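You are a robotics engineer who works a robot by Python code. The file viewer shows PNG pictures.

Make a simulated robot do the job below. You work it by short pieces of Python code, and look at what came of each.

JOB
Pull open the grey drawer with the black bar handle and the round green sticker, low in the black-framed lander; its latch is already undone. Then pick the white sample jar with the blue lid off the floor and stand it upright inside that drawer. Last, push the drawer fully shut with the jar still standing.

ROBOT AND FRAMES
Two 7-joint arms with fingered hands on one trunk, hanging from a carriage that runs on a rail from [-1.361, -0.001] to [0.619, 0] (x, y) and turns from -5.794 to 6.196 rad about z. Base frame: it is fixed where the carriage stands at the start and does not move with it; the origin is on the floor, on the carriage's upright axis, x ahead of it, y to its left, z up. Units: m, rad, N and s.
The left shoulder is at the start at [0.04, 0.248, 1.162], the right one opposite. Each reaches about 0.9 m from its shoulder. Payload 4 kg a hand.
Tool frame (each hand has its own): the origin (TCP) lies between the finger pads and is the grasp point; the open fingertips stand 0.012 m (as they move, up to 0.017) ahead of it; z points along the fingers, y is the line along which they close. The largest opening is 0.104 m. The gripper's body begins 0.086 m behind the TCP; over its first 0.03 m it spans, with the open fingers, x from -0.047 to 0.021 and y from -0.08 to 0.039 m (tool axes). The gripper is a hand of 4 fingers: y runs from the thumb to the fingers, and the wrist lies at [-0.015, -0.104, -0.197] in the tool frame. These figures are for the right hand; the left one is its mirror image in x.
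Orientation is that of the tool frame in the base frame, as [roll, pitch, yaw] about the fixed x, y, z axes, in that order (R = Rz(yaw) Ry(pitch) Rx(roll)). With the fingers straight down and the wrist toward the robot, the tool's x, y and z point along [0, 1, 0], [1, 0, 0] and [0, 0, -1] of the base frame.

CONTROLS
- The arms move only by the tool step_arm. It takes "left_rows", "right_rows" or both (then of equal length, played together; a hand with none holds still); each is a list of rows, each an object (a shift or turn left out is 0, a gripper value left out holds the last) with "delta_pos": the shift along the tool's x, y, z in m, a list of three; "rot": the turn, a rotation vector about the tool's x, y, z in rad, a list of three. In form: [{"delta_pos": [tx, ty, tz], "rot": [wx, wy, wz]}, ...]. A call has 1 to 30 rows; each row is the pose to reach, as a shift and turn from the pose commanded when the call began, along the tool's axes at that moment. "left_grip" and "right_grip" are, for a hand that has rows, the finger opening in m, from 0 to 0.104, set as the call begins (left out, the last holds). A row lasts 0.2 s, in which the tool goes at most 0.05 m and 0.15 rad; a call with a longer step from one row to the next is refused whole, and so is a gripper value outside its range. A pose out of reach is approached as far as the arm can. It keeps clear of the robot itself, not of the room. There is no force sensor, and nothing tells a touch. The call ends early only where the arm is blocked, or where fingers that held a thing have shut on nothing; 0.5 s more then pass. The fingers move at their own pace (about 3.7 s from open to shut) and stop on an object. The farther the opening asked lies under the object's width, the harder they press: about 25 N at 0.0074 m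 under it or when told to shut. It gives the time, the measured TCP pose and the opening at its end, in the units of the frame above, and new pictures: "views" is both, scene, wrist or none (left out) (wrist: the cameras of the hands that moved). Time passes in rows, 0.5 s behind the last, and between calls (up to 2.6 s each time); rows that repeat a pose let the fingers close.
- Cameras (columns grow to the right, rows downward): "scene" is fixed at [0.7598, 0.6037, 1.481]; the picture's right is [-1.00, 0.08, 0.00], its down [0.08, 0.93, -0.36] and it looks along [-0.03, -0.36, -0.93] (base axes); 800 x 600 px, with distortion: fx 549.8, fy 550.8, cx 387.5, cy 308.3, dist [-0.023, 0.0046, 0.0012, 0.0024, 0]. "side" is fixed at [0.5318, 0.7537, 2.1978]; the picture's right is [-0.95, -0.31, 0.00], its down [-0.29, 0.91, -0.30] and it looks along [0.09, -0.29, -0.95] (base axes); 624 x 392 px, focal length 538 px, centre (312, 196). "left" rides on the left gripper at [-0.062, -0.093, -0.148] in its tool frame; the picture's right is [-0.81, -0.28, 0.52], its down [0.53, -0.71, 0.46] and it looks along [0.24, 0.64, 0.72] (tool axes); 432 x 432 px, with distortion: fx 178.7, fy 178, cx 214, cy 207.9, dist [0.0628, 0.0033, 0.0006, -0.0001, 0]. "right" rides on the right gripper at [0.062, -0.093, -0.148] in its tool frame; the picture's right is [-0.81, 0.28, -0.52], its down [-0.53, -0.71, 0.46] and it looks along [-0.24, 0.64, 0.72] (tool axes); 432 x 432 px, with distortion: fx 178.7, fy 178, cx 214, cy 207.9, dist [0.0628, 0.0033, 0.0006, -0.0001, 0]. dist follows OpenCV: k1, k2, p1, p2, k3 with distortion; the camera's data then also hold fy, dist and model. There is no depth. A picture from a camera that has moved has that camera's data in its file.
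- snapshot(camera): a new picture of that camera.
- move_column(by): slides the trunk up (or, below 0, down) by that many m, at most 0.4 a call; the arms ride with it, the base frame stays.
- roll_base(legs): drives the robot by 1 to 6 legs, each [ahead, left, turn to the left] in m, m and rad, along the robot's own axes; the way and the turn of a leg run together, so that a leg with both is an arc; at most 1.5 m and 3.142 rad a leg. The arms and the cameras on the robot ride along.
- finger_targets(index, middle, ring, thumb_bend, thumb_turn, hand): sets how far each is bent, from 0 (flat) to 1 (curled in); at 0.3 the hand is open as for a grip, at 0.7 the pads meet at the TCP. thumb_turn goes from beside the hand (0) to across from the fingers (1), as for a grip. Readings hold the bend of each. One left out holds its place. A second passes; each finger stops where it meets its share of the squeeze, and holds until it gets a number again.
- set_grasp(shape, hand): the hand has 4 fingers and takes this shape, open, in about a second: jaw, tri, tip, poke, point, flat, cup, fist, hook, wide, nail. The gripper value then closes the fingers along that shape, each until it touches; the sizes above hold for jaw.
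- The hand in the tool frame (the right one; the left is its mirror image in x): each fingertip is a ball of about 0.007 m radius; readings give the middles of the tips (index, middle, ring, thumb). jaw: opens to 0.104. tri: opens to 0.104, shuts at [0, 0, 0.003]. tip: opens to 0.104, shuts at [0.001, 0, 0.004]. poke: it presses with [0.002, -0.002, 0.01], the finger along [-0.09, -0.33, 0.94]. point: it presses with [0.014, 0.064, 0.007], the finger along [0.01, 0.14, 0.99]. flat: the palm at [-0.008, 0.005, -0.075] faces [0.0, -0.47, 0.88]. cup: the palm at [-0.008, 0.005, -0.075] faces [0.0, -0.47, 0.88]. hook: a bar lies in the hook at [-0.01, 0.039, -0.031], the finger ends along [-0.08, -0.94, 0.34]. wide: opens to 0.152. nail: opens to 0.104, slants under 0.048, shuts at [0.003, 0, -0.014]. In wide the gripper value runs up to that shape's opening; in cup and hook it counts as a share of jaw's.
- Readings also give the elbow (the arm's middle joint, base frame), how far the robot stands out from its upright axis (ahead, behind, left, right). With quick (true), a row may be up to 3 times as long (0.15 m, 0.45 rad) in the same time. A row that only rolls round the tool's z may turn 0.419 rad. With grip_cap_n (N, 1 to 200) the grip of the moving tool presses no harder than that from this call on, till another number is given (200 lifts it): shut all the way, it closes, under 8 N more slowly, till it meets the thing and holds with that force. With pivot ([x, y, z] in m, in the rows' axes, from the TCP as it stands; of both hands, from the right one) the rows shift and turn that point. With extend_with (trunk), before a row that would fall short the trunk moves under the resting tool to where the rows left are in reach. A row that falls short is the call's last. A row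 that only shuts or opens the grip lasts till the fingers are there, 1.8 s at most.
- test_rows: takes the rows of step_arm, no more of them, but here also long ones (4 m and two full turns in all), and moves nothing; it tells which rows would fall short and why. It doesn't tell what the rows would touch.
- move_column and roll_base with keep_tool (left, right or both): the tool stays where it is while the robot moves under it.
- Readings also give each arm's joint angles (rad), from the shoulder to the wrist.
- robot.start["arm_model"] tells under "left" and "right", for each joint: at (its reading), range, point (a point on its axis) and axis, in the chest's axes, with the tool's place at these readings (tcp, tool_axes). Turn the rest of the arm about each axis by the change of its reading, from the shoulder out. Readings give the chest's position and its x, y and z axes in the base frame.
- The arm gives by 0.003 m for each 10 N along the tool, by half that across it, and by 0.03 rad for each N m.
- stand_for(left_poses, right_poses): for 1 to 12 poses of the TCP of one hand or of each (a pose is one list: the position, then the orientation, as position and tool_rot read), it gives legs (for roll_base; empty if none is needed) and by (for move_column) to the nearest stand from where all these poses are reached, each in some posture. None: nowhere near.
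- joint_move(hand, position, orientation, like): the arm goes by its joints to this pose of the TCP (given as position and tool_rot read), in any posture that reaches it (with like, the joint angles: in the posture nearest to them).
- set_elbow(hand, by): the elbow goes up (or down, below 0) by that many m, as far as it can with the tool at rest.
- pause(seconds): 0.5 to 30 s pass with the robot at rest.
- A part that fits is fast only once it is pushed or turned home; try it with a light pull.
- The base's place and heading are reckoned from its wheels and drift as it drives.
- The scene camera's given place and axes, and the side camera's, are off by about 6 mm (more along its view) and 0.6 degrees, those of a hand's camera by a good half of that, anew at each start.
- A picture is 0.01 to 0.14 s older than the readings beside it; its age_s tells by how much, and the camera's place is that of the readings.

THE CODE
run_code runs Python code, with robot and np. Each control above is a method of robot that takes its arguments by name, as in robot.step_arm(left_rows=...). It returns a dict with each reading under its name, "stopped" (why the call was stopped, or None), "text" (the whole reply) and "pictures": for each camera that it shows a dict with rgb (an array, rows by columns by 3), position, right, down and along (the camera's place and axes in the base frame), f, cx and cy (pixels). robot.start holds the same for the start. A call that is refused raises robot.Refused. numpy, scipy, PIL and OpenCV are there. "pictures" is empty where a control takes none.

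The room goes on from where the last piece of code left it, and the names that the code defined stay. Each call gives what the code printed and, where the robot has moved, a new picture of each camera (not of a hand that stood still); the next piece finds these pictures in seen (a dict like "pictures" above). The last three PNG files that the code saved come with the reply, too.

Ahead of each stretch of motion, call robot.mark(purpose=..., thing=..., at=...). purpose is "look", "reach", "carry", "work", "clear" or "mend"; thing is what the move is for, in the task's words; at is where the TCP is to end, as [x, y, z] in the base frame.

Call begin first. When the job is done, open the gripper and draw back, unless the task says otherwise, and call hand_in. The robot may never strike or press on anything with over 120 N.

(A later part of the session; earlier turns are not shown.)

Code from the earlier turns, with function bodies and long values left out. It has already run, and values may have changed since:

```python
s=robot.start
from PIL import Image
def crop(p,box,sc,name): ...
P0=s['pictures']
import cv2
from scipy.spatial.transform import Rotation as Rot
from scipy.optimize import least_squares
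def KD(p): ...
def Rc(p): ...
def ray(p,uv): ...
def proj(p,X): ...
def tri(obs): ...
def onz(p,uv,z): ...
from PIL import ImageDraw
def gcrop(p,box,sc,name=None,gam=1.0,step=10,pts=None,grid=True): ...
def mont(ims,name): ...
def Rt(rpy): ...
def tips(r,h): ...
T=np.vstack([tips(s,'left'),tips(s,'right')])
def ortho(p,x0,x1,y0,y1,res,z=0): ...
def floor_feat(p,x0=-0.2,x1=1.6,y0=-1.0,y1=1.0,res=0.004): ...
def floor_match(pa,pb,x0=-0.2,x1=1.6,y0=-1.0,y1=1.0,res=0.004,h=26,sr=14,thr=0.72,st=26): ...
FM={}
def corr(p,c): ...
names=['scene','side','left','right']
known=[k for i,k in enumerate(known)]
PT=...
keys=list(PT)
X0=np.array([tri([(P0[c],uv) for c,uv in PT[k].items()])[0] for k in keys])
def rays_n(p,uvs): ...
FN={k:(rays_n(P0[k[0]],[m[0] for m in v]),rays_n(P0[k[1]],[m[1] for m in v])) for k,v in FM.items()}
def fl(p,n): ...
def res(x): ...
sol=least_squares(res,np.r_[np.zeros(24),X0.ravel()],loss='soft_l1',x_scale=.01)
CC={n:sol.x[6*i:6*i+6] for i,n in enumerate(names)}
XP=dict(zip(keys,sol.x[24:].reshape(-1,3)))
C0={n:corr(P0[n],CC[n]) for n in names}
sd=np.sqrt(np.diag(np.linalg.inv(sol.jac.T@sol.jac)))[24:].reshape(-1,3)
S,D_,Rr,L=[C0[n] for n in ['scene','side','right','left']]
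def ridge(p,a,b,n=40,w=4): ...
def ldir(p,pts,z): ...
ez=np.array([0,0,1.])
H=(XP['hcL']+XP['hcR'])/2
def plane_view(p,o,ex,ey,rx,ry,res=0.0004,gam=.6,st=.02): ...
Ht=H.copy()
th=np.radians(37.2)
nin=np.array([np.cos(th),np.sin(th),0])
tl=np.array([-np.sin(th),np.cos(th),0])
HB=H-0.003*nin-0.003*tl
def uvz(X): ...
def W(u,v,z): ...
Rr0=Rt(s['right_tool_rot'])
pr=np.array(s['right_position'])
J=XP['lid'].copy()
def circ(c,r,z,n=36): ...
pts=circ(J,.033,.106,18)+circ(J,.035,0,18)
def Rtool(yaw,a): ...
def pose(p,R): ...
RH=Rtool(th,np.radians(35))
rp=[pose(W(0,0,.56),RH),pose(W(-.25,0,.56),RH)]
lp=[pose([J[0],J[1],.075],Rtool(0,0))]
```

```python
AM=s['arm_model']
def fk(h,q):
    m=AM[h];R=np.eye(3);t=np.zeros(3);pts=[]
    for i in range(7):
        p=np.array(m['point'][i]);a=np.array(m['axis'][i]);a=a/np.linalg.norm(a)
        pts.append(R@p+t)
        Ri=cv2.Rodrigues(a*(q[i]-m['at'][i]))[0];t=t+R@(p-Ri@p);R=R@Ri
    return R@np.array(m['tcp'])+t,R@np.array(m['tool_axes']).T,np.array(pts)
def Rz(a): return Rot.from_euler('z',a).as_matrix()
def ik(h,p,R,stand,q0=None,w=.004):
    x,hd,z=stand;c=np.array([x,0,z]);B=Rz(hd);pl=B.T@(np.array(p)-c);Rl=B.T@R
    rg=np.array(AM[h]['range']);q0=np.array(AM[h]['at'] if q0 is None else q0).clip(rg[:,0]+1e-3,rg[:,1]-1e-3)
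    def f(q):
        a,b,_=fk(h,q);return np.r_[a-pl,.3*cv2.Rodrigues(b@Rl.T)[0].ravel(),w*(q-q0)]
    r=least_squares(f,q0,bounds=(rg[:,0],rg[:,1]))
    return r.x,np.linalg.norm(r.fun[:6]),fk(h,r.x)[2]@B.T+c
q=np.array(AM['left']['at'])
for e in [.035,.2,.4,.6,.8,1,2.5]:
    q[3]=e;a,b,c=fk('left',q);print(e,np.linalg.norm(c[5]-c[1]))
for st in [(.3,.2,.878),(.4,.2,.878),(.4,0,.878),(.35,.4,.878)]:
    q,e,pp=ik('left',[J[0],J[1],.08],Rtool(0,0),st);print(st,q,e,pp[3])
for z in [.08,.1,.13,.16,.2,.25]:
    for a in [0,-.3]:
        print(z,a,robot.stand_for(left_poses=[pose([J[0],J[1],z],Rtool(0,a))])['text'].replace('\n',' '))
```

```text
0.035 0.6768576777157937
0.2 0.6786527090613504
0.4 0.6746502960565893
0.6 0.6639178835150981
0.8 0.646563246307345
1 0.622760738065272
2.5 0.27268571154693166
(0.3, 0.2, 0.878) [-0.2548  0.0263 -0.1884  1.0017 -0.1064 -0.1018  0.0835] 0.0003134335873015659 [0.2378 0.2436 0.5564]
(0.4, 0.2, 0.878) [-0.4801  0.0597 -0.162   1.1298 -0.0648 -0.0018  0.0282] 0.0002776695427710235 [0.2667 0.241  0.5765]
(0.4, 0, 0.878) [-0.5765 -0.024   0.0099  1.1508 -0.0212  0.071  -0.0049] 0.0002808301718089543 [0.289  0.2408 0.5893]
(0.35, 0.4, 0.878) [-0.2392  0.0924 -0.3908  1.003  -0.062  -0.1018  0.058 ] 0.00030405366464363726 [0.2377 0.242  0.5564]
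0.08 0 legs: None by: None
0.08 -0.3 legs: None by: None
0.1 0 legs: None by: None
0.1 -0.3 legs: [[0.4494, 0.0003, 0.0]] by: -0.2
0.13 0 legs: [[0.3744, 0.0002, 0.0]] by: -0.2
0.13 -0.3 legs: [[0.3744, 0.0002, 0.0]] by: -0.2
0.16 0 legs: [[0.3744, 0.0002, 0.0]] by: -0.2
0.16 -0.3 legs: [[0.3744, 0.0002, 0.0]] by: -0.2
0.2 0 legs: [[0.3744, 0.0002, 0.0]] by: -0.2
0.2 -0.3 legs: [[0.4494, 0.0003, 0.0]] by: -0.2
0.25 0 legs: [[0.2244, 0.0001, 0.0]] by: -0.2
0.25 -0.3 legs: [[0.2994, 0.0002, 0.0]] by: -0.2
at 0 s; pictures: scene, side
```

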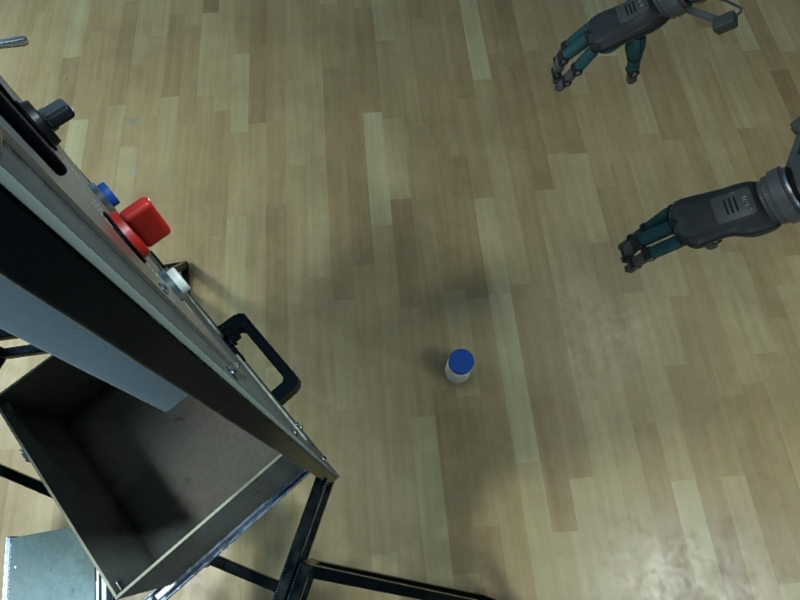

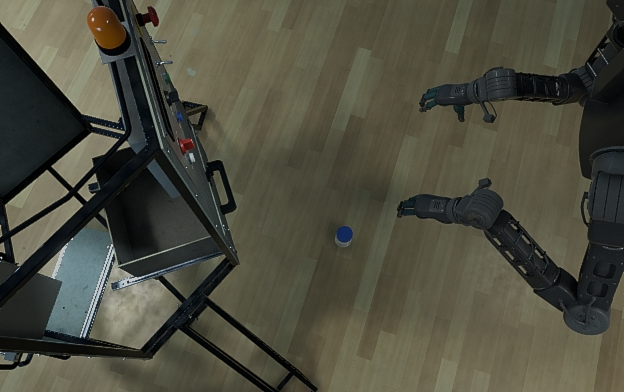

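```python
def rep(h,seq,x,hd):
    q=None;rg=np.array(AM[h]['range'])
    for nm,p,R,z in seq:
        q,e,pp=ik(h,p,R,(x,hd,z),q)
        loc=lambda X:Rz(hd).T@(X-[x,0,0])
        print(' ',h[0],nm,'e%.3f'%e,'m%.2f'%np.minimum(q-rg[:,0],rg[:,1]-q).min(),np.round(q,2),'elb',np.round(uvz(pp[3]),2),np.round(loc(pp[3])[:2],2),'wr',np.round(loc(pp[5]),2))
for x,hd in [(.3,.15),(.33,.3),(.36,.45),(.36,.2)]:
    print(x,hd);lo=.885;hi=1.2
    rep('right',[('pre',W(-.06,0,.64),RH,lo),('grasp',W(0,0,.56),RH,lo),('open',W(-.24,0,.56),RH,lo),('openhi',W(-.24,0,.56),RH,hi),('shut',W(0,0,.56),RH,hi),('shut1.0',W(0,0,.56),RH,1.0)],x,hd)
    RJ=Rtool(.15,0)
    rep('left',[('pre',[J[0],J[1],.2],RJ,lo),('jar',[J[0],J[1],.08],RJ,lo),('up',[J[0],J[1],.6],RJ,hi),('top',W(-.3,.16,.81),RJ,hi),('over',W(-.08,.08,.81),RJ,hi),('in',W(-.08,.08,.57),RJ,hi)],x,hd)
```

```text
0.3 0.15
  r pre e0.000 m0.17 [ 0.56 -0.23 -0.65  1.4  -0.15 -0.75  0.32] elb [-0.59 -0.09  0.63] [ 0.23 -0.16] wr [0.48 0.06 0.74]
  r grasp e0.000 m0.05 [ 0.69 -0.35 -0.58  0.87 -0.28 -0.41  0.42] elb [-0.55 -0.07  0.67] [ 0.25 -0.12] wr [0.53 0.09 0.66]
  r open e0.000 m0.48 [ 0.03  0.08 -0.73  1.97 -0.29 -0.74  0.37] elb [-0.77 -0.1   0.56] [ 0.07 -0.25] wr [ 0.32 -0.02  0.66]
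  r openhi e0.001 m0.46 [ 0.45  0.05 -1.5   0.79 -1.45 -0.63  2.35] elb [-0.66 -0.14  0.91] [ 0.18 -0.24] wr [ 0.32 -0.02  0.66]
  r shut e0.124 m0.05 [ 0.75 -0.35 -1.53  0.18 -1.52 -0.35  2.66] elb [-0.55 -0.05  0.99] [ 0.24 -0.11] wr [0.46 0.04 0.75]
  r shut1.0 e0.009 m0.00 [ 0.95 -0.4  -1.44  0.23 -1.12 -0.25  2.25] elb [-0.51 -0.06  0.84] [ 0.28 -0.09] wr [0.53 0.09 0.67]
  l pre e0.000 m0.45 [-0.55  0.04 -0.17  1.62 -0.33 -0.45  0.4 ] elb [-0.68  0.43  0.59] [-0.1   0.26] wr [0.18 0.2  0.4 ]
  l jar e0.000 m0.27 [-0.27 -0.13  0.07  0.97 -0.47 -0.05  0.33] elb [-0.62  0.35  0.57] [-0.02  0.21] wr [0.18 0.2  0.28]
  l up e0.000 m0.40 [-0.68 -0.   -0.13  1.95 -0.22 -0.64  0.21] elb [-0.72  0.44  0.93] [-0.14  0.24] wr [0.18 0.2  0.8 ]
  l top e0.000 m0.07 [-0.47  0.   -0.12  2.44 -0.11 -1.33  0.08] elb [-0.66  0.41  0.9 ] [-0.08  0.24] wr [0.25 0.21 1.01]
  l over e0.000 m0.43 [ 0.25  0.03 -0.02  1.73  0.02 -1.34  0.03] elb [-0.45  0.31  0.89] [0.15 0.26] wr [0.49 0.25 1.01]
  l in e0.000 m0.42 [ 0.27  0.02 -0.03  1.01  0.01 -0.64  0.03] elb [-0.45  0.3   0.9 ] [0.16 0.25] wr [0.49 0.25 0.77]
0.33 0.3
  r pre e0.000 m0.30 [ 0.43 -0.1  -0.6   1.65 -0.23 -0.86  0.38] elb [-0.57 -0.11  0.6 ] [ 0.2 -0.2] wr [0.45 0.   0.74]
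  r grasp e0.000 m0.22 [ 0.52 -0.18 -0.56  1.24 -0.32 -0.57  0.47] elb [-0.54 -0.1   0.62] [ 0.22 -0.17] wr [0.51 0.02 0.66]
  r open e0.000 m0.38 [-0.13  0.14 -0.66  2.13 -0.44 -0.77  0.46] elb [-0.76 -0.13  0.56] [ 0.02 -0.27] wr [ 0.28 -0.06  0.66]
  r openhi e0.001 m0.60 [ 0.27  0.2  -1.27  1.02 -1.48 -0.67  2.18] elb [-0.66 -0.17  0.89] [ 0.13 -0.28] wr [ 0.28 -0.06  0.66]
  r shut e0.084 m0.13 [ 0.71 -0.27 -1.38  0.18 -1.59 -0.41  2.65] elb [-0.5  -0.07  0.97] [ 0.24 -0.13] wr [ 0.46 -0.01  0.73]
  r shut1.0 e0.000 m0.41 [ 0.9   0.01 -1.48  0.86 -0.56 -0.55  1.75] elb [-0.48 -0.17  0.8 ] [ 0.3  -0.22] wr [0.51 0.02 0.66]
  l pre e0.000 m0.49 [-0.53  0.09 -0.27  1.61 -0.29 -0.45  0.33] elb [-0.68  0.43  0.59] [-0.1   0.27] wr [0.18 0.18 0.4 ]
  l jar e0.000 m0.31 [-0.27 -0.09 -0.08  0.96 -0.41 -0.06  0.27] elb [-0.63  0.35  0.57] [-0.02  0.22] wr [0.18 0.18 0.28]
  l up e0.000 m0.47 [-0.66  0.06 -0.23  1.94 -0.2  -0.65  0.16] elb [-0.72  0.43  0.92] [-0.13  0.26] wr [0.18 0.18 0.8 ]
  l top e0.000 m0.09 [-0.45  0.03 -0.24  2.43 -0.11 -1.34  0.04] elb [-0.67  0.4   0.89] [-0.07  0.25] wr [0.25 0.18 1.01]
  l over e0.000 m0.37 [ 0.27 -0.03 -0.14  1.7   0.01 -1.33  0.  ] elb [-0.46  0.3   0.9 ] [0.16 0.23] wr [0.49 0.18 1.01]
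  l in e0.000 m0.36 [ 0.3  -0.04 -0.15  0.97  0.01 -0.63 -0.  ] elb [-0.45  0.3   0.9 ] [0.16 0.23] wr [0.49 0.18 0.77]
0.36 0.45
  r pre e0.000 m0.40 [ 0.3   0.   -0.55  1.87 -0.31 -0.96  0.44] elb [-0.55 -0.14  0.58] [ 0.16 -0.23] wr [ 0.42 -0.05  0.74]
  r grasp e0.000 m0.35 [ 0.37 -0.05 -0.52  1.51 -0.39 -0.68  0.54] elb [-0.53 -0.13  0.59] [ 0.18 -0.22] wr [ 0.48 -0.04  0.66]
  r open e0.000 m0.25 [-0.3   0.18 -0.61  2.27 -0.62 -0.79  0.58] elb [-0.75 -0.16  0.57] [-0.03 -0.29] wr [ 0.25 -0.09  0.66]
  r openhi e0.000 m0.68 [ 0.09  0.28 -1.09  1.17 -1.51 -0.73  2.11] elb [-0.64 -0.2   0.88] [ 0.08 -0.31] wr [ 0.25 -0.09  0.66]
  r shut e0.046 m0.15 [ 0.66 -0.2  -1.22  0.19 -1.66 -0.49  2.65] elb [-0.46 -0.08  0.96] [ 0.24 -0.16] wr [ 0.46 -0.06  0.7 ]
  r shut1.0 e0.000 m0.66 [ 0.79  0.26 -1.37  1.2  -0.55 -0.73  1.65] elb [-0.45 -0.23  0.78] [ 0.27 -0.3 ] wr [ 0.48 -0.04  0.66]
  l pre e0.000 m0.54 [-0.5   0.14 -0.37  1.6  -0.23 -0.45  0.24] elb [-0.69  0.42  0.59] [-0.09  0.28] wr [0.18 0.16 0.4 ]
  l jar e0.000 m0.37 [-0.26 -0.03 -0.23  0.95 -0.32 -0.06  0.2 ] elb [-0.63  0.35  0.56] [-0.01  0.23] wr [0.18 0.16 0.28]
  l up e0.000 m0.53 [-0.63  0.14 -0.33  1.93 -0.16 -0.65  0.12] elb [-0.73  0.42  0.92] [-0.13  0.28] wr [0.18 0.16 0.8 ]
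  l top e0.000 m0.11 [-0.41  0.08 -0.35  2.41 -0.09 -1.35  0.02] elb [-0.67  0.39  0.89] [-0.06  0.26] wr [0.25 0.16 1.01]
  l over e0.000 m0.32 [ 0.29 -0.08 -0.27  1.67  0.01 -1.32 -0.02] elb [-0.46  0.3   0.9 ] [0.16 0.21] wr [0.48 0.12 1.01]
  l in e0.000 m0.31 [ 0.32 -0.09 -0.27  0.93  0.02 -0.62 -0.03] elb [-0.45  0.29  0.9 ] [0.17 0.21] wr [0.48 0.12 0.77]
0.36 0.2
  r pre e0.000 m0.22 [ 0.4  -0.19 -0.69  1.64 -0.27 -0.86  0.37] elb [-0.57 -0.11  0.6 ] [ 0.18 -0.17] wr [0.42 0.05 0.74]
  r grasp e0.000 m0.14 [ 0.49 -0.27 -0.64  1.22 -0.36 -0.56  0.47] elb [-0.54 -0.1   0.62] [ 0.21 -0.15] wr [0.48 0.08 0.66]
  r open e0.000 m0.39 [-0.13  0.11 -0.78  2.12 -0.47 -0.77  0.45] elb [-0.76 -0.13  0.56] [ 0.02 -0.26] wr [ 0.26 -0.03  0.66]
  r openhi e0.001 m0.55 [ 0.28  0.15 -1.36  1.   -1.48 -0.68  2.17] elb [-0.66 -0.18  0.89] [ 0.14 -0.27] wr [ 0.26 -0.03  0.66]
  r shut e0.086 m0.05 [ 0.68 -0.35 -1.45  0.18 -1.57 -0.42  2.62] elb [-0.5  -0.08  0.97] [ 0.23 -0.11] wr [0.43 0.04 0.73]
  r shut1.0 e0.000 m0.31 [ 0.88 -0.1  -1.52  0.84 -0.58 -0.55  1.73] elb [-0.48 -0.17  0.8 ] [ 0.29 -0.19] wr [0.48 0.08 0.66]
  l pre e0.000 m0.43 [-0.67  0.03 -0.15  1.67 -0.3  -0.37  0.31] elb [-0.68  0.41  0.61] [-0.14  0.25] wr [0.14 0.2  0.4 ]
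  l jar e0.000 m0.30 [-0.39 -0.1   0.02  1.04 -0.38 -0.01  0.24] elb [-0.62  0.34  0.57] [-0.05  0.22] wr [0.14 0.2  0.28]
  l up e0.000 m0.33 [-0.82  0.02 -0.14  2.   -0.21 -0.55  0.17] elb [-0.71  0.42  0.96] [-0.18  0.25] wr [0.14 0.2  0.8 ]
  l top e0.012 m0.00 [-0.63  0.01 -0.15  2.51 -0.11 -1.24  0.05] elb [-0.67  0.4   0.92] [-0.13  0.25] wr [0.21 0.21 1.  ]
  l over e0.000 m0.42 [ 0.12  0.02 -0.04  1.9   0.02 -1.38  0.  ] elb [-0.45  0.3   0.88] [0.11 0.25] wr [0.44 0.24 1.01]
  l in e0.000 m0.41 [ 0.1   0.01 -0.05  1.23  0.02 -0.69 -0.01] elb [-0.46  0.3   0.88] [0.1  0.25] wr [0.44 0.24 0.77]
at 0 s; pictures: none, as the robot has not moved
```

```python
robot.mark(purpose='reach',thing='black bar handle of the grey drawer',at=[float(x) for x in HB])
r=robot.roll_base(legs=[[0.37,0,0.45]])
print(r['text'])
```

```text
t: 3.0
left_position: [0.5644, 0.4095, 0.809]
left_tool_rot: [-3.141, 0.0, 2.011]
left_gripper_width: 0.1038
left_shape: jaw
left_bend: [0.3, 0.3, 0.3, 0.3, 0.97]
left_fingertips: [[-0.0057, 0.0575, 0.0036], [0.0108, 0.059, 0.0039], [0.0284, 0.0598, -0.0003], [0.0001, -0.0594, 0.0012]]
left_joint angles: [-0.452, 0.536, 0.065, 2.496, 0.3, -1.356, 0.393]
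left_elbow: [0.1275, 0.356, 0.8987]
right_position: [0.7211, 0.1326, 0.785]
right_tool_rot: [-3.139, 0.0, 2.011]
right_gripper_width: 0.1036
right_shape: jaw
right_bend: [0.3, 0.3, 0.3, 0.3, 0.97]
right_fingertips: [[0.0053, 0.058, 0.0037], [-0.0119, 0.0592, 0.0031], [-0.0293, 0.0588, -0.0001], [0.0009, -0.0587, 0.0023]]
right_joint angles: [-0.161, -0.01, -0.63, 2.204, -0.447, -1.513, 0.489]
right_elbow: [0.463, -0.2003, 0.8392]
trunk travel left (down, up): [-0.284, 0.479]
robot x, y, heading: [0.3529, 0.0012, 0.433]
stands out: [0.463, 0.128, 0.491, 0.315]
chest position: [0.3544, 0.0006, 1.1626]
chest axes: [[0.9043, 0.4269, -0.0001], [-0.4269, 0.9043, 0.0001], [0.0002, -0.0001, 1.0]]
at 3 s; pictures: scene, right, left, side
```

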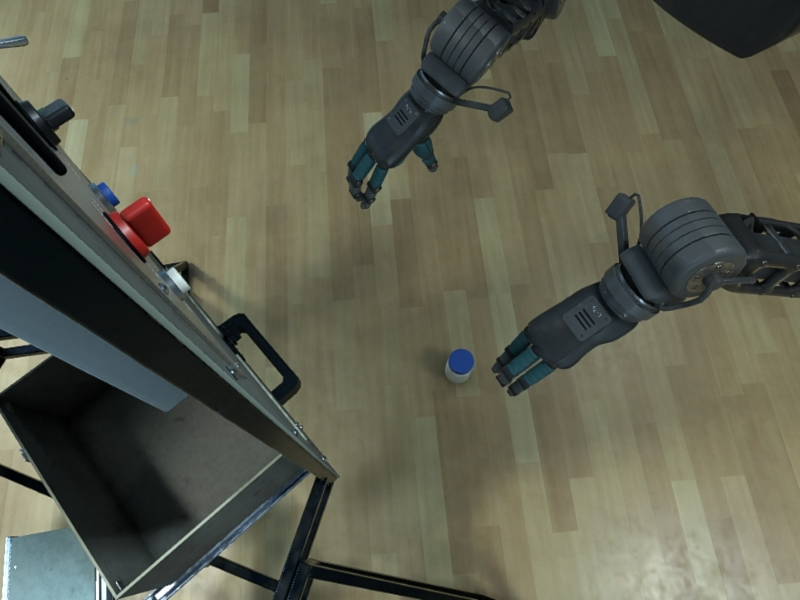

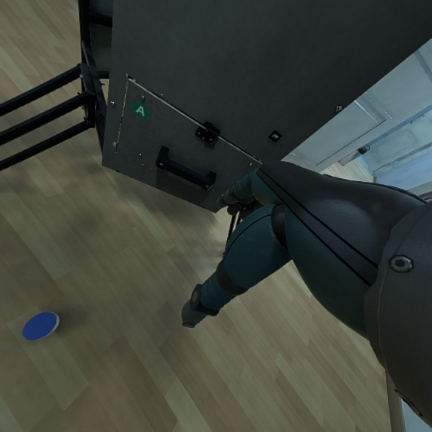

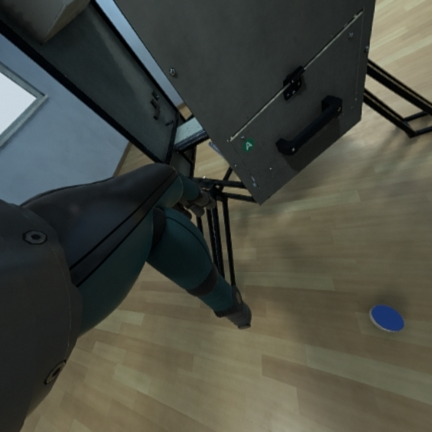

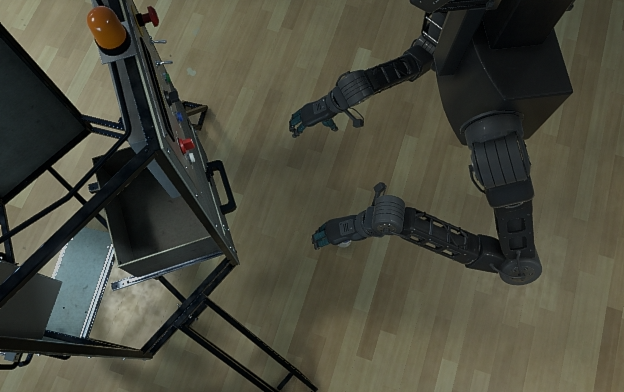

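```python
r1=r;P1=dict(seen)
def cams(P): return {n:corr(P[n],CC[n]) for n in P}
C1=cams(P1)
T1=np.vstack([tips(r,'left'),tips(r,'right')])
mont([gcrop(C1['scene'],(480,340,550,410),10,gam=.6,pts=T1),gcrop(C1['scene'],(335,145,450,215),10,gam=.6,pts=T1)],'a.png')
pts=[XP[k] for k in XP if k!='s_br']
gcrop(C1['right'],(95,60,295,220),8,'b.png',gam=.55,pts=pts)
gcrop(C1['left'],(210,0,380,215),7,'c.png',gam=.55,pts=pts)
print(proj(C1['right'],J),proj(C1['left'],J))
def bluec(p):
    a=p['rgb'].astype(int);m=((a[...,2]>a[...,0]*1.8)&(a[...,2]>a[...,1]*1.45)&(a[...,2]>50)).astype(np.uint8)
    n,l,st,c=cv2.connectedComponentsWithStats(m);i=1+st[1:,4].argmax();return c[i],st[i]
print(bluec(C1['right']),bluec(C1['left']))
```

```text
[[ 40.4733 324.1578]] [[386.3894 316.3584]]
(array([ 39.1375, 325.5672]), array([ 23, 312,  33,  28, 640], dtype=int32)) (array([387.3292, 317.3715]), array([372, 305,  32,  26, 568], dtype=int32))
at 3 s; pictures: a.png, b.png, c.png
```

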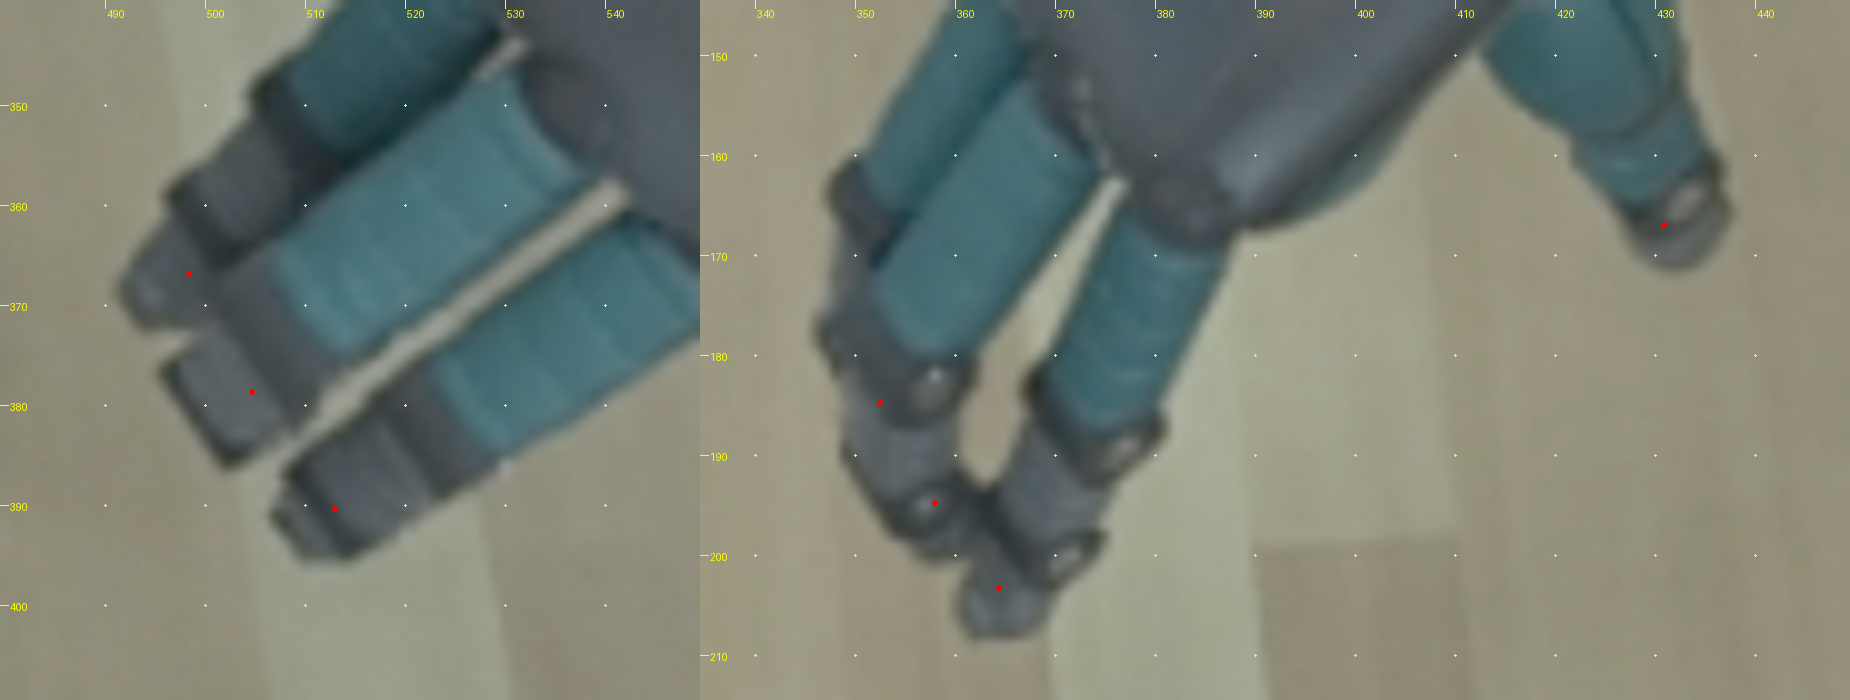

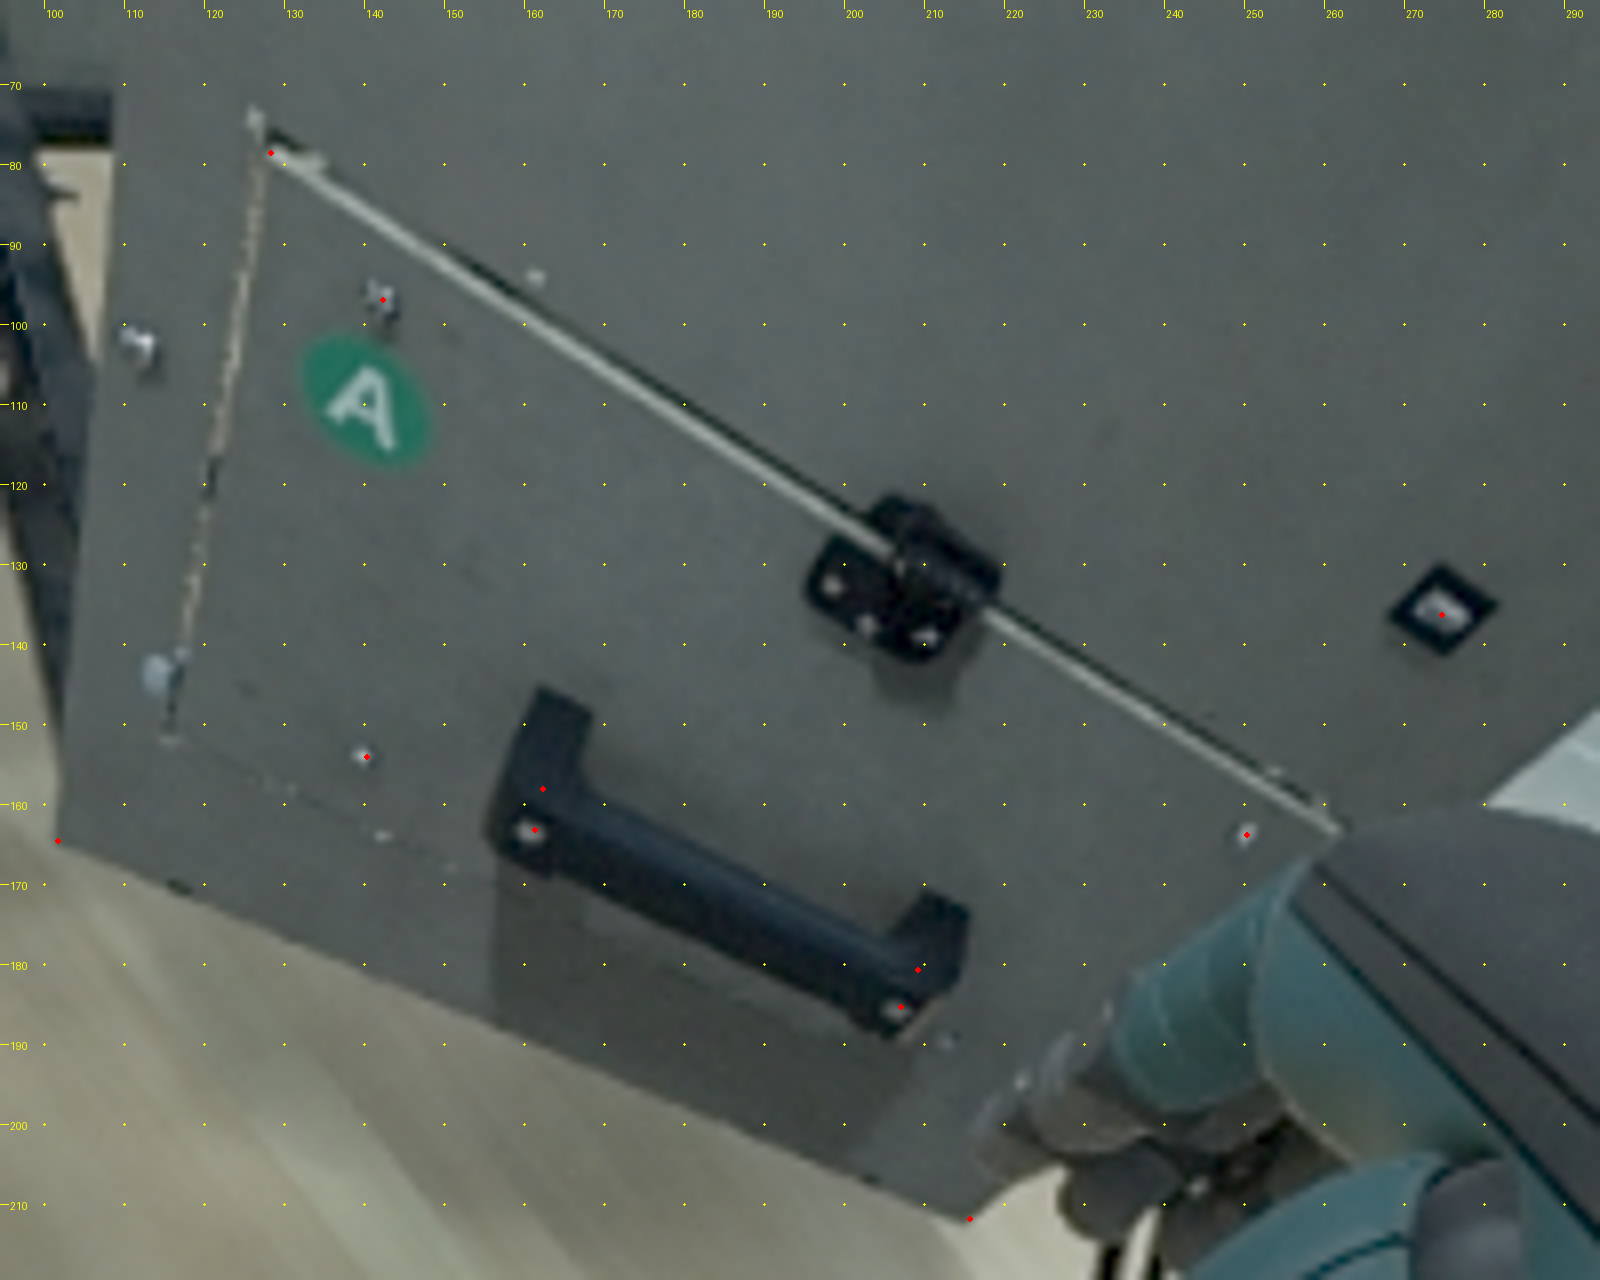

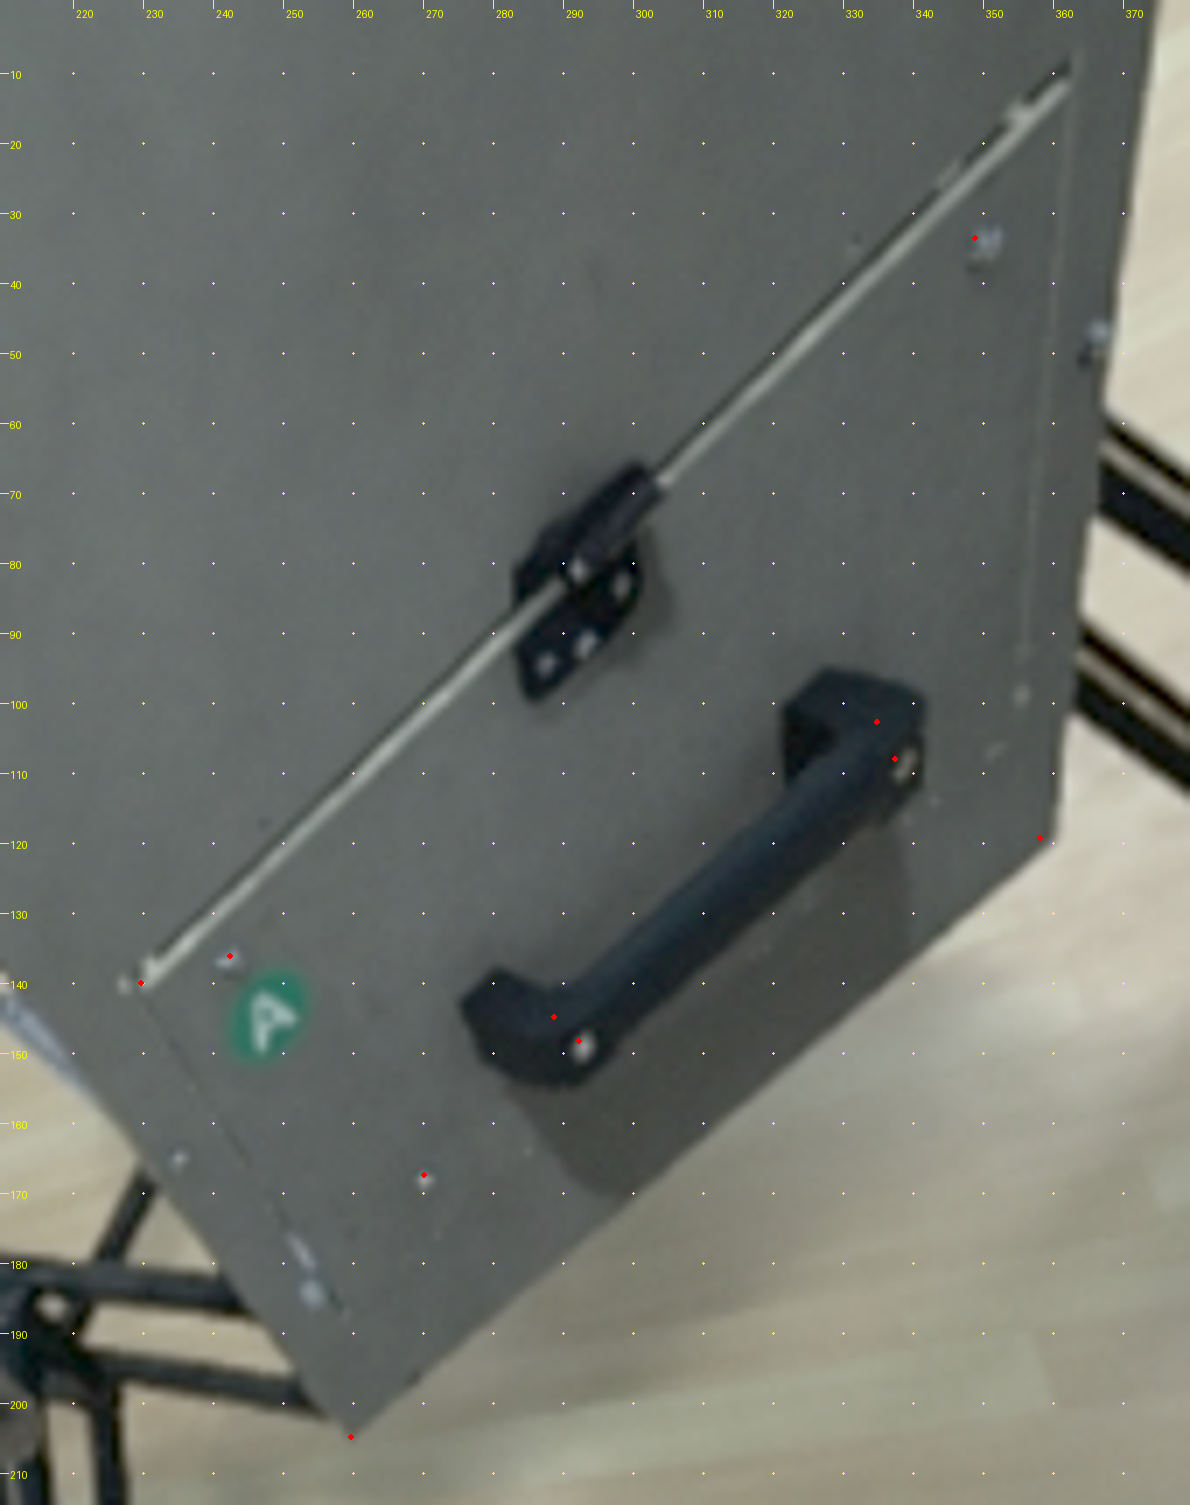

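```python
PT.pop('s_br',None)
add={'lid':{'right1':(39.6,325.2),'left1':(387.0,317.1)},
'hsL':{'right1':(160.7,163.4),'left1':(292.9,149)},'hsR':{'right1':(206.6,185.7),'left1':(338.8,108.8)},
'pbL':{'right1':(101.4,164.7),'left1':(259.7,205)},'pbR':{'right1':(215.3,212.2),'left1':(360,119.5)},
's_bl':{'right1':(139.7,153.9),'left1':(270.3,168.1)},'s_tr':{'right1':(250.3,163.7),'left1':(350.3,34.2)},
's_tl':{'right1':(142.1,96.4),'left1':(242,136.6)},'usb':{'right1':(274.8,135.8)},
'topL':{'right1':(128,78.5),'left1':(229.8,140.3)},
'blob':{'right1':(114.3,143.6),'left1':(254,184.4),'right':(63.4,50.7)},
'botL':{'right1':(115.5,151.5),'left1':(259.3,187.5),'right':(67.3,62)},
'footL':{'right1':(162,145.2),'left1':(275,142.6),'right':(111.2,43.3)},
'latch':{'right1':(198.5,132.6),'left1':(287.6,94.3),'right':(141,18.9),'left':(177.1,127.7)}}
for k,v in add.items(): PT.setdefault(k,{}).update(v)
known1=[('scene',(496.8,367.2),T1[0]),('scene',(512,390.6),T1[2]),('scene',(364.7,203.8),T1[4]),('scene',(431.8,166.6),T1[7])]
def drift(p,d):
    q=dict(p);R=Rz(d[2]);q['position']=R@p['position']+[d[0],d[1],0]
    for k in ['right','down','along']: q[k]=R@p[k]
    return q
def allc(x):
    C={n:corr(P0[n],x[6*i:6*i+6]) for i,n in enumerate(names)}
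    for i,n in [(2,'left'),(3,'right')]:
        C[n]=drift(C[n],x[24:27]);C[n+'1']=corr(corr(P1[n],x[6*i:6*i+6]),x[27+6*(i-2):33+6*(i-2)])
    return C
keys=list(PT);x0=np.r_[sol.x[:24],np.zeros(15)];C=allc(x0)
X0=np.array([tri([(C[c],uv) for c,uv in PT[k].items()])[0] for k in keys])
def res2(x):
    C=allc(x);X=x[39:].reshape(-1,3);r=list(x[24:27]/[.004,.004,.005])+list(x[27:39]/np.tile([.0005]*3+[.002]*3,2))
    for i,n in enumerate(names): r+=list(x[6*i:6*i+6]/(np.array([.005,.005,.009,.009,.009,.009])*(1 if i<2 else .6)))
    for n,uv,Xk in known: r+=list((proj(C[n],Rz(x[26])@Xk+[x[24],x[25],0])[0]-uv)/(1.2 if uv[1]<300 else 4))
    for n,uv,Xk in known1: r+=list((proj(C[n],Xk)[0]-uv)/1.2)
    for k,Xk in zip(keys,X):
        for n,uv in PT[k].items(): r+=list((proj(C[n],Xk)[0]-uv)/(1.2 if k[:2]=='hc' else .4))
    for (a,b),(na,nb) in FN.items(): r+=list(((fl(C[a],na)-fl(C[b],nb))/[.0015,.004]).ravel())
    return np.array(r)
sol2=least_squares(res2,np.r_[x0,X0.ravel()],loss='soft_l1',x_scale=.01)
CC={n:sol2.x[6*i:6*i+6] for i,n in enumerate(names)};print(CC,sol2.x[24:39],sol2.cost)
XP=dict(zip(keys,sol2.x[39:].reshape(-1,3)));C=allc(sol2.x);S=C['scene'];D_=C['side']
for k in keys: print(k,XP[k],uvz(XP[k]),np.round([np.linalg.norm(proj(C[n],XP[k])[0]-uv) for n,uv in PT[k].items()],1))
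print(ldir(S,ridge(S,(125,590),(275,458.5)),.69),ldir(S,ridge(S,(240,358),(290,419),w=3),.688))
mont([plane_view(p,W(0,0,.57),-tl,-nin,(-.12,.12),(-.08,.05),.0003,st=.01) for p in (S,D_)],'a.png')
mont([plane_view(C[p],W(0,0,.56),-tl,-ez,(-.12,.12),(-.08,.05),.0003,st=.01) for p in ('right1','left1')],'b.png')
```

```text
{'scene': array([-0.0051, -0.0003,  0.0056, -0.0001, -0.0104, -0.0024]), 'side': array([ 0.0012, -0.0011, -0.0047,  0.0016,  0.0038, -0.0062]), 'left': array([-0.0042, -0.0025,  0.0063, -0.001 , -0.0096, -0.006 ]), 'right': array([ 0.0003, -0.0024,  0.0045, -0.0016,  0.0018, -0.0008])} [-0.001  -0.0009  0.0004 -0.0001 -0.0001 -0.0001  0.0003 -0.0008 -0.0012
 -0.0001  0.0001  0.0002 -0.0002  0.0004  0.0004] 78.64145013665
lid [0.5574 0.2241 0.1047] [-0.3692  0.1801  0.1047] [0.3 0.1 0.2 0.1 0.4 0.3]
hsL [0.9111 0.3581 0.5614] [-0.0064  0.0729  0.5614] [0.2 0.1 0.  0. ]
hsR [0.9972 0.2457 0.561 ] [-0.0058 -0.0687  0.561 ] [0.1 0.2 0.1 0.1]
pbL [0.8608 0.5099 0.3856] [0.0453 0.2242 0.3856] [0.3 0.6 0.1 0.1 0.2]
pbR [1.1221 0.1725 0.3853] [ 0.0494 -0.2025  0.3853] [0.2 0.5 0.1 0.1]
s_bl [0.9124 0.4324 0.5117] [0.0395 0.1313 0.5117] [0.2 0.1 0.1 0.4 0.3 0.2]
s_tr [1.0829 0.2144 0.6677] [ 0.0435 -0.1454  0.6677] [0.2 0.4 0.4 0.3]
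s_tl [0.8948 0.4555 0.6725] [0.0395 0.1604 0.6725] [0.4 0.1 0.1 0.1 0.5]
usb [1.0789 0.2221 0.7666] [ 0.0451 -0.1369  0.7666] [0.1 0.3 0.1]
hcL [0.917  0.3653 0.5728] [0.0027 0.0751 0.5728] [0.3 0.7 0.2 1.4]
hcR [1.0036 0.2517 0.5759] [ 0.0029 -0.0678  0.5759] [0.4 0.3 0.3 0.1]
rearL [1.1218 0.6626 0.7041] [0.3456 0.1881 0.7041] [0.2 0.6]
topL [0.8782 0.4818 0.688 ] [0.0421 0.1913 0.688 ] [0.2 1.2 0.5 0.1 0.2]
blob [0.8766 0.4909 0.4965] [0.0464 0.1995 0.4965] [0.1 0.1 0.1]
botL [0.8775 0.4829 0.4722] [0.0423 0.1926 0.4722] [0.3 0.4 0.3]
footL [0.9408 0.3994 0.5776] [0.0421 0.0878 0.5776] [0.1 0.  0.1]
latch [0.976  0.3449 0.6722] [0.0373 0.0231 0.6722] [0.1 0.1 0.1 0.2]
(np.float64(37.295877199665526), array([1.0222, 0.5821]), np.float64(5.2742843469260675e-05)) (np.float64(-52.71105211242709), array([0.9372, 0.4041]), np.float64(6.445466103541079e-05))
at 3 s; pictures: a.png, b.png
```

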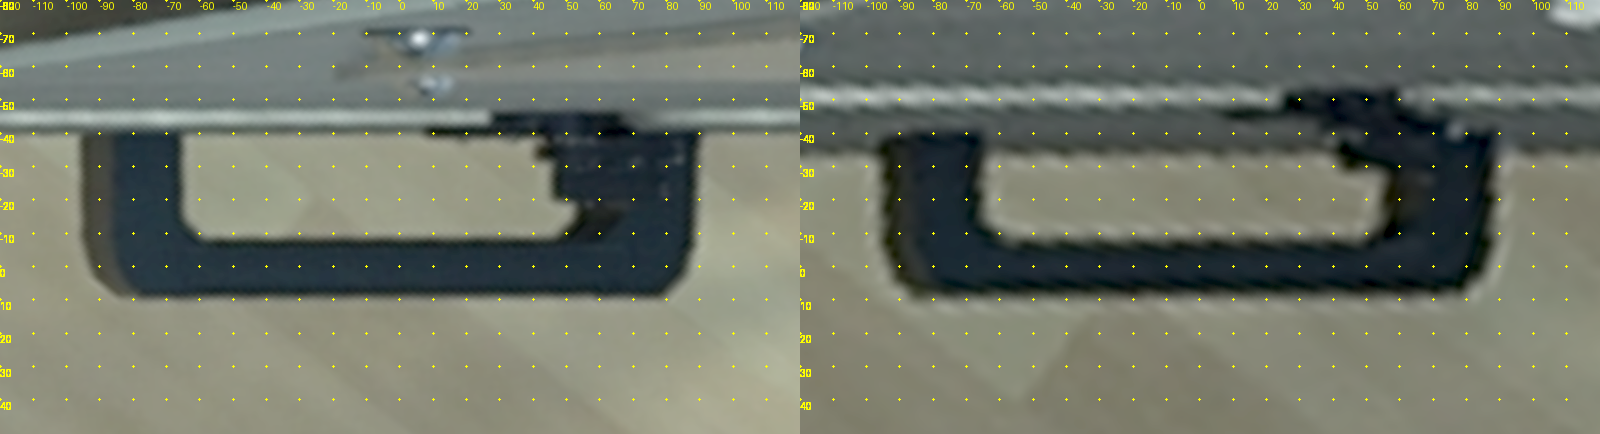

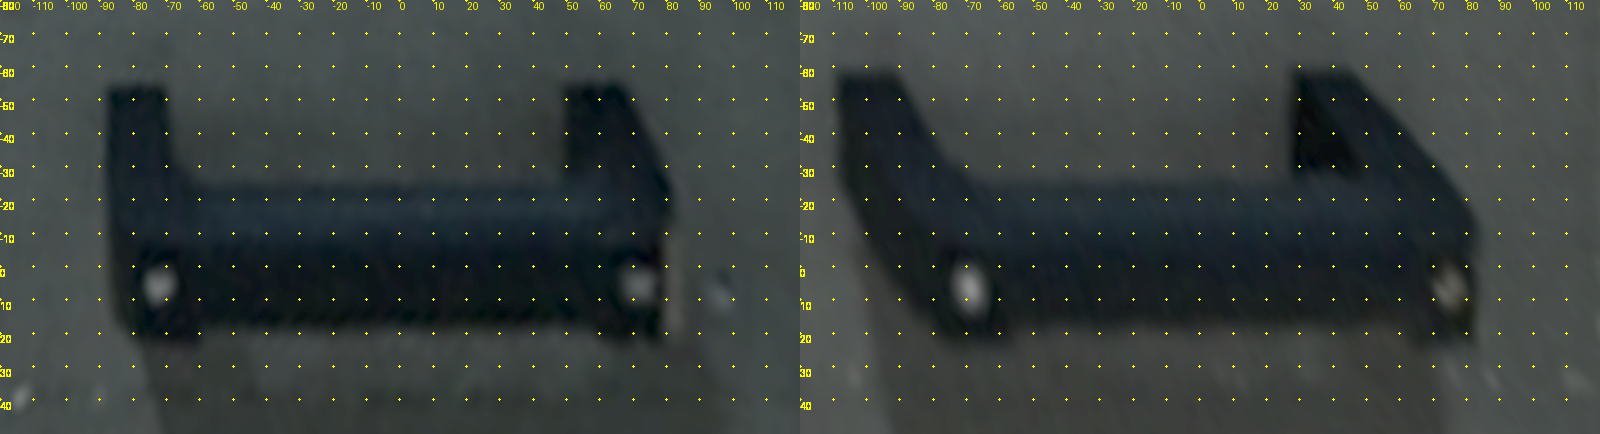

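```python
from scipy.spatial.transform import Slerp
from scipy.interpolate import BSpline
J=XP['lid'].copy()
th=np.radians(37.28);nin=np.array([np.cos(th),np.sin(th),0]);tl=np.array([-np.sin(th),np.cos(th),0])
CMD={}
def sync(r,hs=('left','right')):
    for h in hs: CMD[h]=(np.array(r[h+'_position']),Rt(r[h+'_tool_rot']))
def ease(n,acc=.25):
    t=np.linspace(0,1,2001);v=np.minimum(1,np.minimum(t,1-t)/acc+.12);c=np.cumsum(v);c=(c-c[0])/(c[-1]-c[0])
    return np.interp(np.arange(1,n+1)/n,t,c)
def path(h,ctrl,R1,n,rot_span=(0,1)):
    p0,R0=CMD[h];P=np.array([p0]+list(ctrl),float);k=min(2,len(P)-1)
    sp=BSpline(np.r_[[0]*k,np.linspace(0,1,len(P)-k+1),[1]*k],P,k);Q=sp(np.linspace(0,1,1000))
    l=np.r_[0,np.cumsum(np.linalg.norm(np.diff(Q,axis=0),axis=1)+1e-12)];l/=l[-1];e=ease(n)
    ps=np.array([np.interp(e,l,Q[:,i]) for i in range(3)]).T
    f=((e-rot_span[0])/(rot_span[1]-rot_span[0])).clip(0,1)
    Rs=Slerp([0,1],Rot.from_matrix([R0,R0 if R1 is None else R1]))(f).as_matrix()
    return list(zip(ps,Rs))
def rows(h,pp):
    p0,R0=CMD[h]
    return [dict(delta_pos=[float(x) for x in R0.T@(p-p0)],rot=[float(x) for x in Rot.from_matrix(R0.T@R).as_rotvec()]) for p,R in pp]
def show(r):
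    print('t',r['t'],'stopped',r['stopped'],'chest',r['chest position'])
    for h in ('left','right'):
        p=np.array(r[h+'_position']);print(h,p,'uvz',uvz(p),'err',p-CMD[h][0],Rot.from_matrix(Rt(r[h+'_tool_rot'])@CMD[h][1].T).as_rotvec(),'w',r[h+'_gripper_width'],r[h+'_bend'],'q',r[h+'_joint angles'],'elb',uvz(np.array(r[h+'_elbow'])))
def go(views='none',left=None,right=None,**kw):
    a={h+'_rows':rows(h,pp) for h,pp in (('left',left),('right',right)) if pp}
    r=robot.step_arm(views=views,**a,**kw)
    for h,pp in (('left',left),('right',right)):
        if pp:
            CMD[h]=pp[-1]
    show(r)
    if r['stopped']: print(r['text']);sync(r)
    return r
def test(left=None,right=None):
    t=robot.test_rows(**{h+'_rows':rows(h,pp) for h,pp in (('left',left),('right',right)) if pp});print(t['text']);return t
def mark(p,t,at): robot.mark(purpose=p,thing=t,at=[float(x) for x in at])
RH=Rtool(th,np.radians(27));G=W(0,.006,.560)
mark('reach','black bar handle of the grey drawer',G)
r=robot.move_column(by=-0.14);sync(r);show(r)
pre=G-0.035*RH[:,2]
pp=path('right',[G-.095*RH[:,2],pre],RH,10,(0,.8))
t=test(right=pp)
```

```text
t 5.2 stopped None chest [0.356, 0.0008, 1.0219]
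left [0.5663 0.4096 0.6686] uvz [-0.2495  0.3227  0.6686] err [0. 0. 0.] [0. 0. 0.] w 0.1038 [0.3, 0.3, 0.3, 0.3, 0.97] q [-0.45, 0.536, 0.065, 2.496, 0.302, -1.358, 0.393] elb [-0.6304  0.5433  0.7585]
right [0.7212 0.1337 0.6448] uvz [-0.2933  0.0094  0.6448] err [0. 0. 0.] [0. 0. 0.] w 0.1036 [0.3, 0.3, 0.3, 0.3, 0.97] q [-0.161, -0.01, -0.63, 2.204, -0.445, -1.513, 0.489] elb [-0.7001 -0.0993  0.6987]
every row is in reach
right fingertips at the last pose, as now bent (base frame): [[0.982, 0.335, 0.615], [0.993, 0.323, 0.614], [1.002, 0.308, 0.618], [0.902, 0.267, 0.562]]
at 5 s; pictures: scene, right, left, side
```

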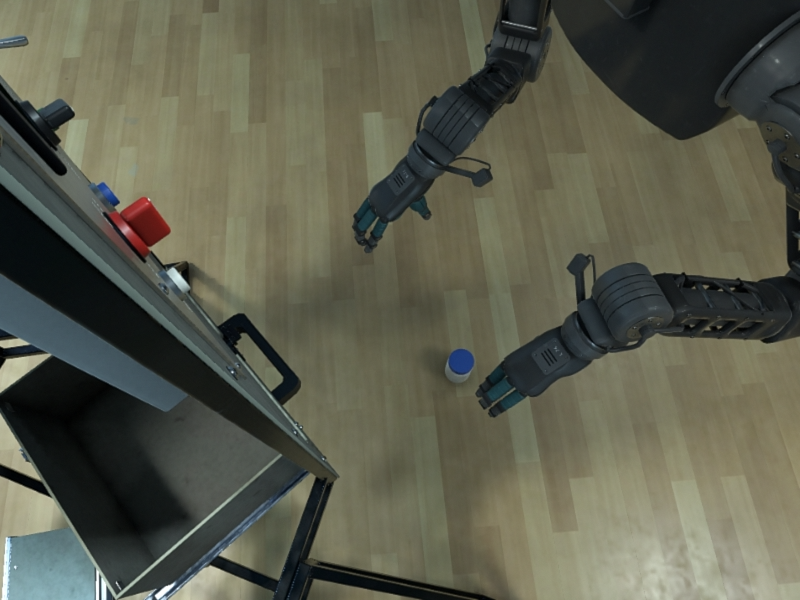

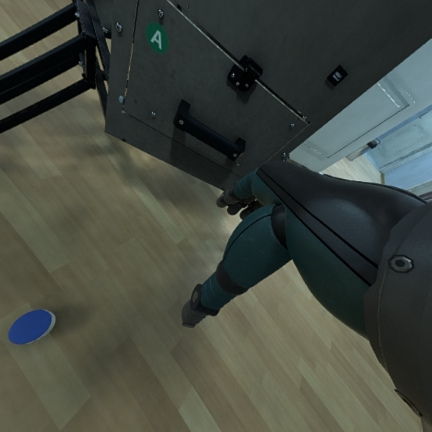

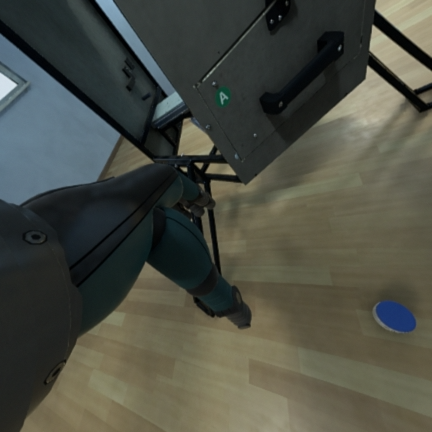

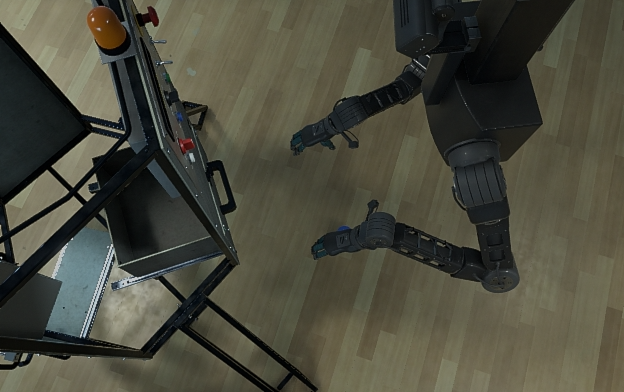

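```python
P2=dict(seen);r2=r
pp=path('right',[G-.095*RH[:,2],pre],RH,12,(0,.8))
r=go('both',right=pp,right_grip=0.038)
print(r['right_fingertips'],uvz(tips(r,'right')))
Cn=cams(r['pictures']);Tn=tips(r,'right')
mont([gcrop(Cn['scene'],(200,260,360,420),6,gam=.6,pts=Tn),gcrop(Cn['right'],(60,110,330,330),4,gam=.55,step=20,pts=list(Tn)+[XP[k] for k in ('hsL','hsR','footL','s_bl')])],'a.png')
```

```text
t 8.1 stopped None chest [0.3558, -0.0005, 1.0214]
left [0.5666 0.4089 0.6675] uvz [-0.2497  0.322   0.6675] err [ 0.0003 -0.0007 -0.0011] [0. 0. 0.] w 0.1038 [0.3, 0.3, 0.3, 0.3, 0.97] q [-0.45, 0.536, 0.065, 2.496, 0.3, -1.356, 0.393] elb [-0.6285  0.5409  0.755 ]
right [0.9432 0.299  0.5914] uvz [-0.0166  0.0064  0.5914] err [-0.0008 -0.0001  0.0002] [-0.0005 -0.0059 -0.0014] w 0.0386 [0.55, 0.56, 0.55, 0.55, 1.0] q [0.499, 0.105, -0.824, 1.286, -0.379, -0.681, 0.923] elb [-0.5114 -0.1762  0.7457]
[[0.0056, 0.0261, 0.0045], [-0.0106, 0.0261, 0.0038], [-0.0273, 0.0264, 0.0003], [-0.0001, -0.0273, 0.0024]] [[ 0.0087  0.012   0.5993]
 [ 0.0084 -0.0042  0.6   ]
 [ 0.007  -0.0208  0.6033]
 [-0.0397  0.0063  0.5768]]
at 8 s; pictures: scene, right, side
```

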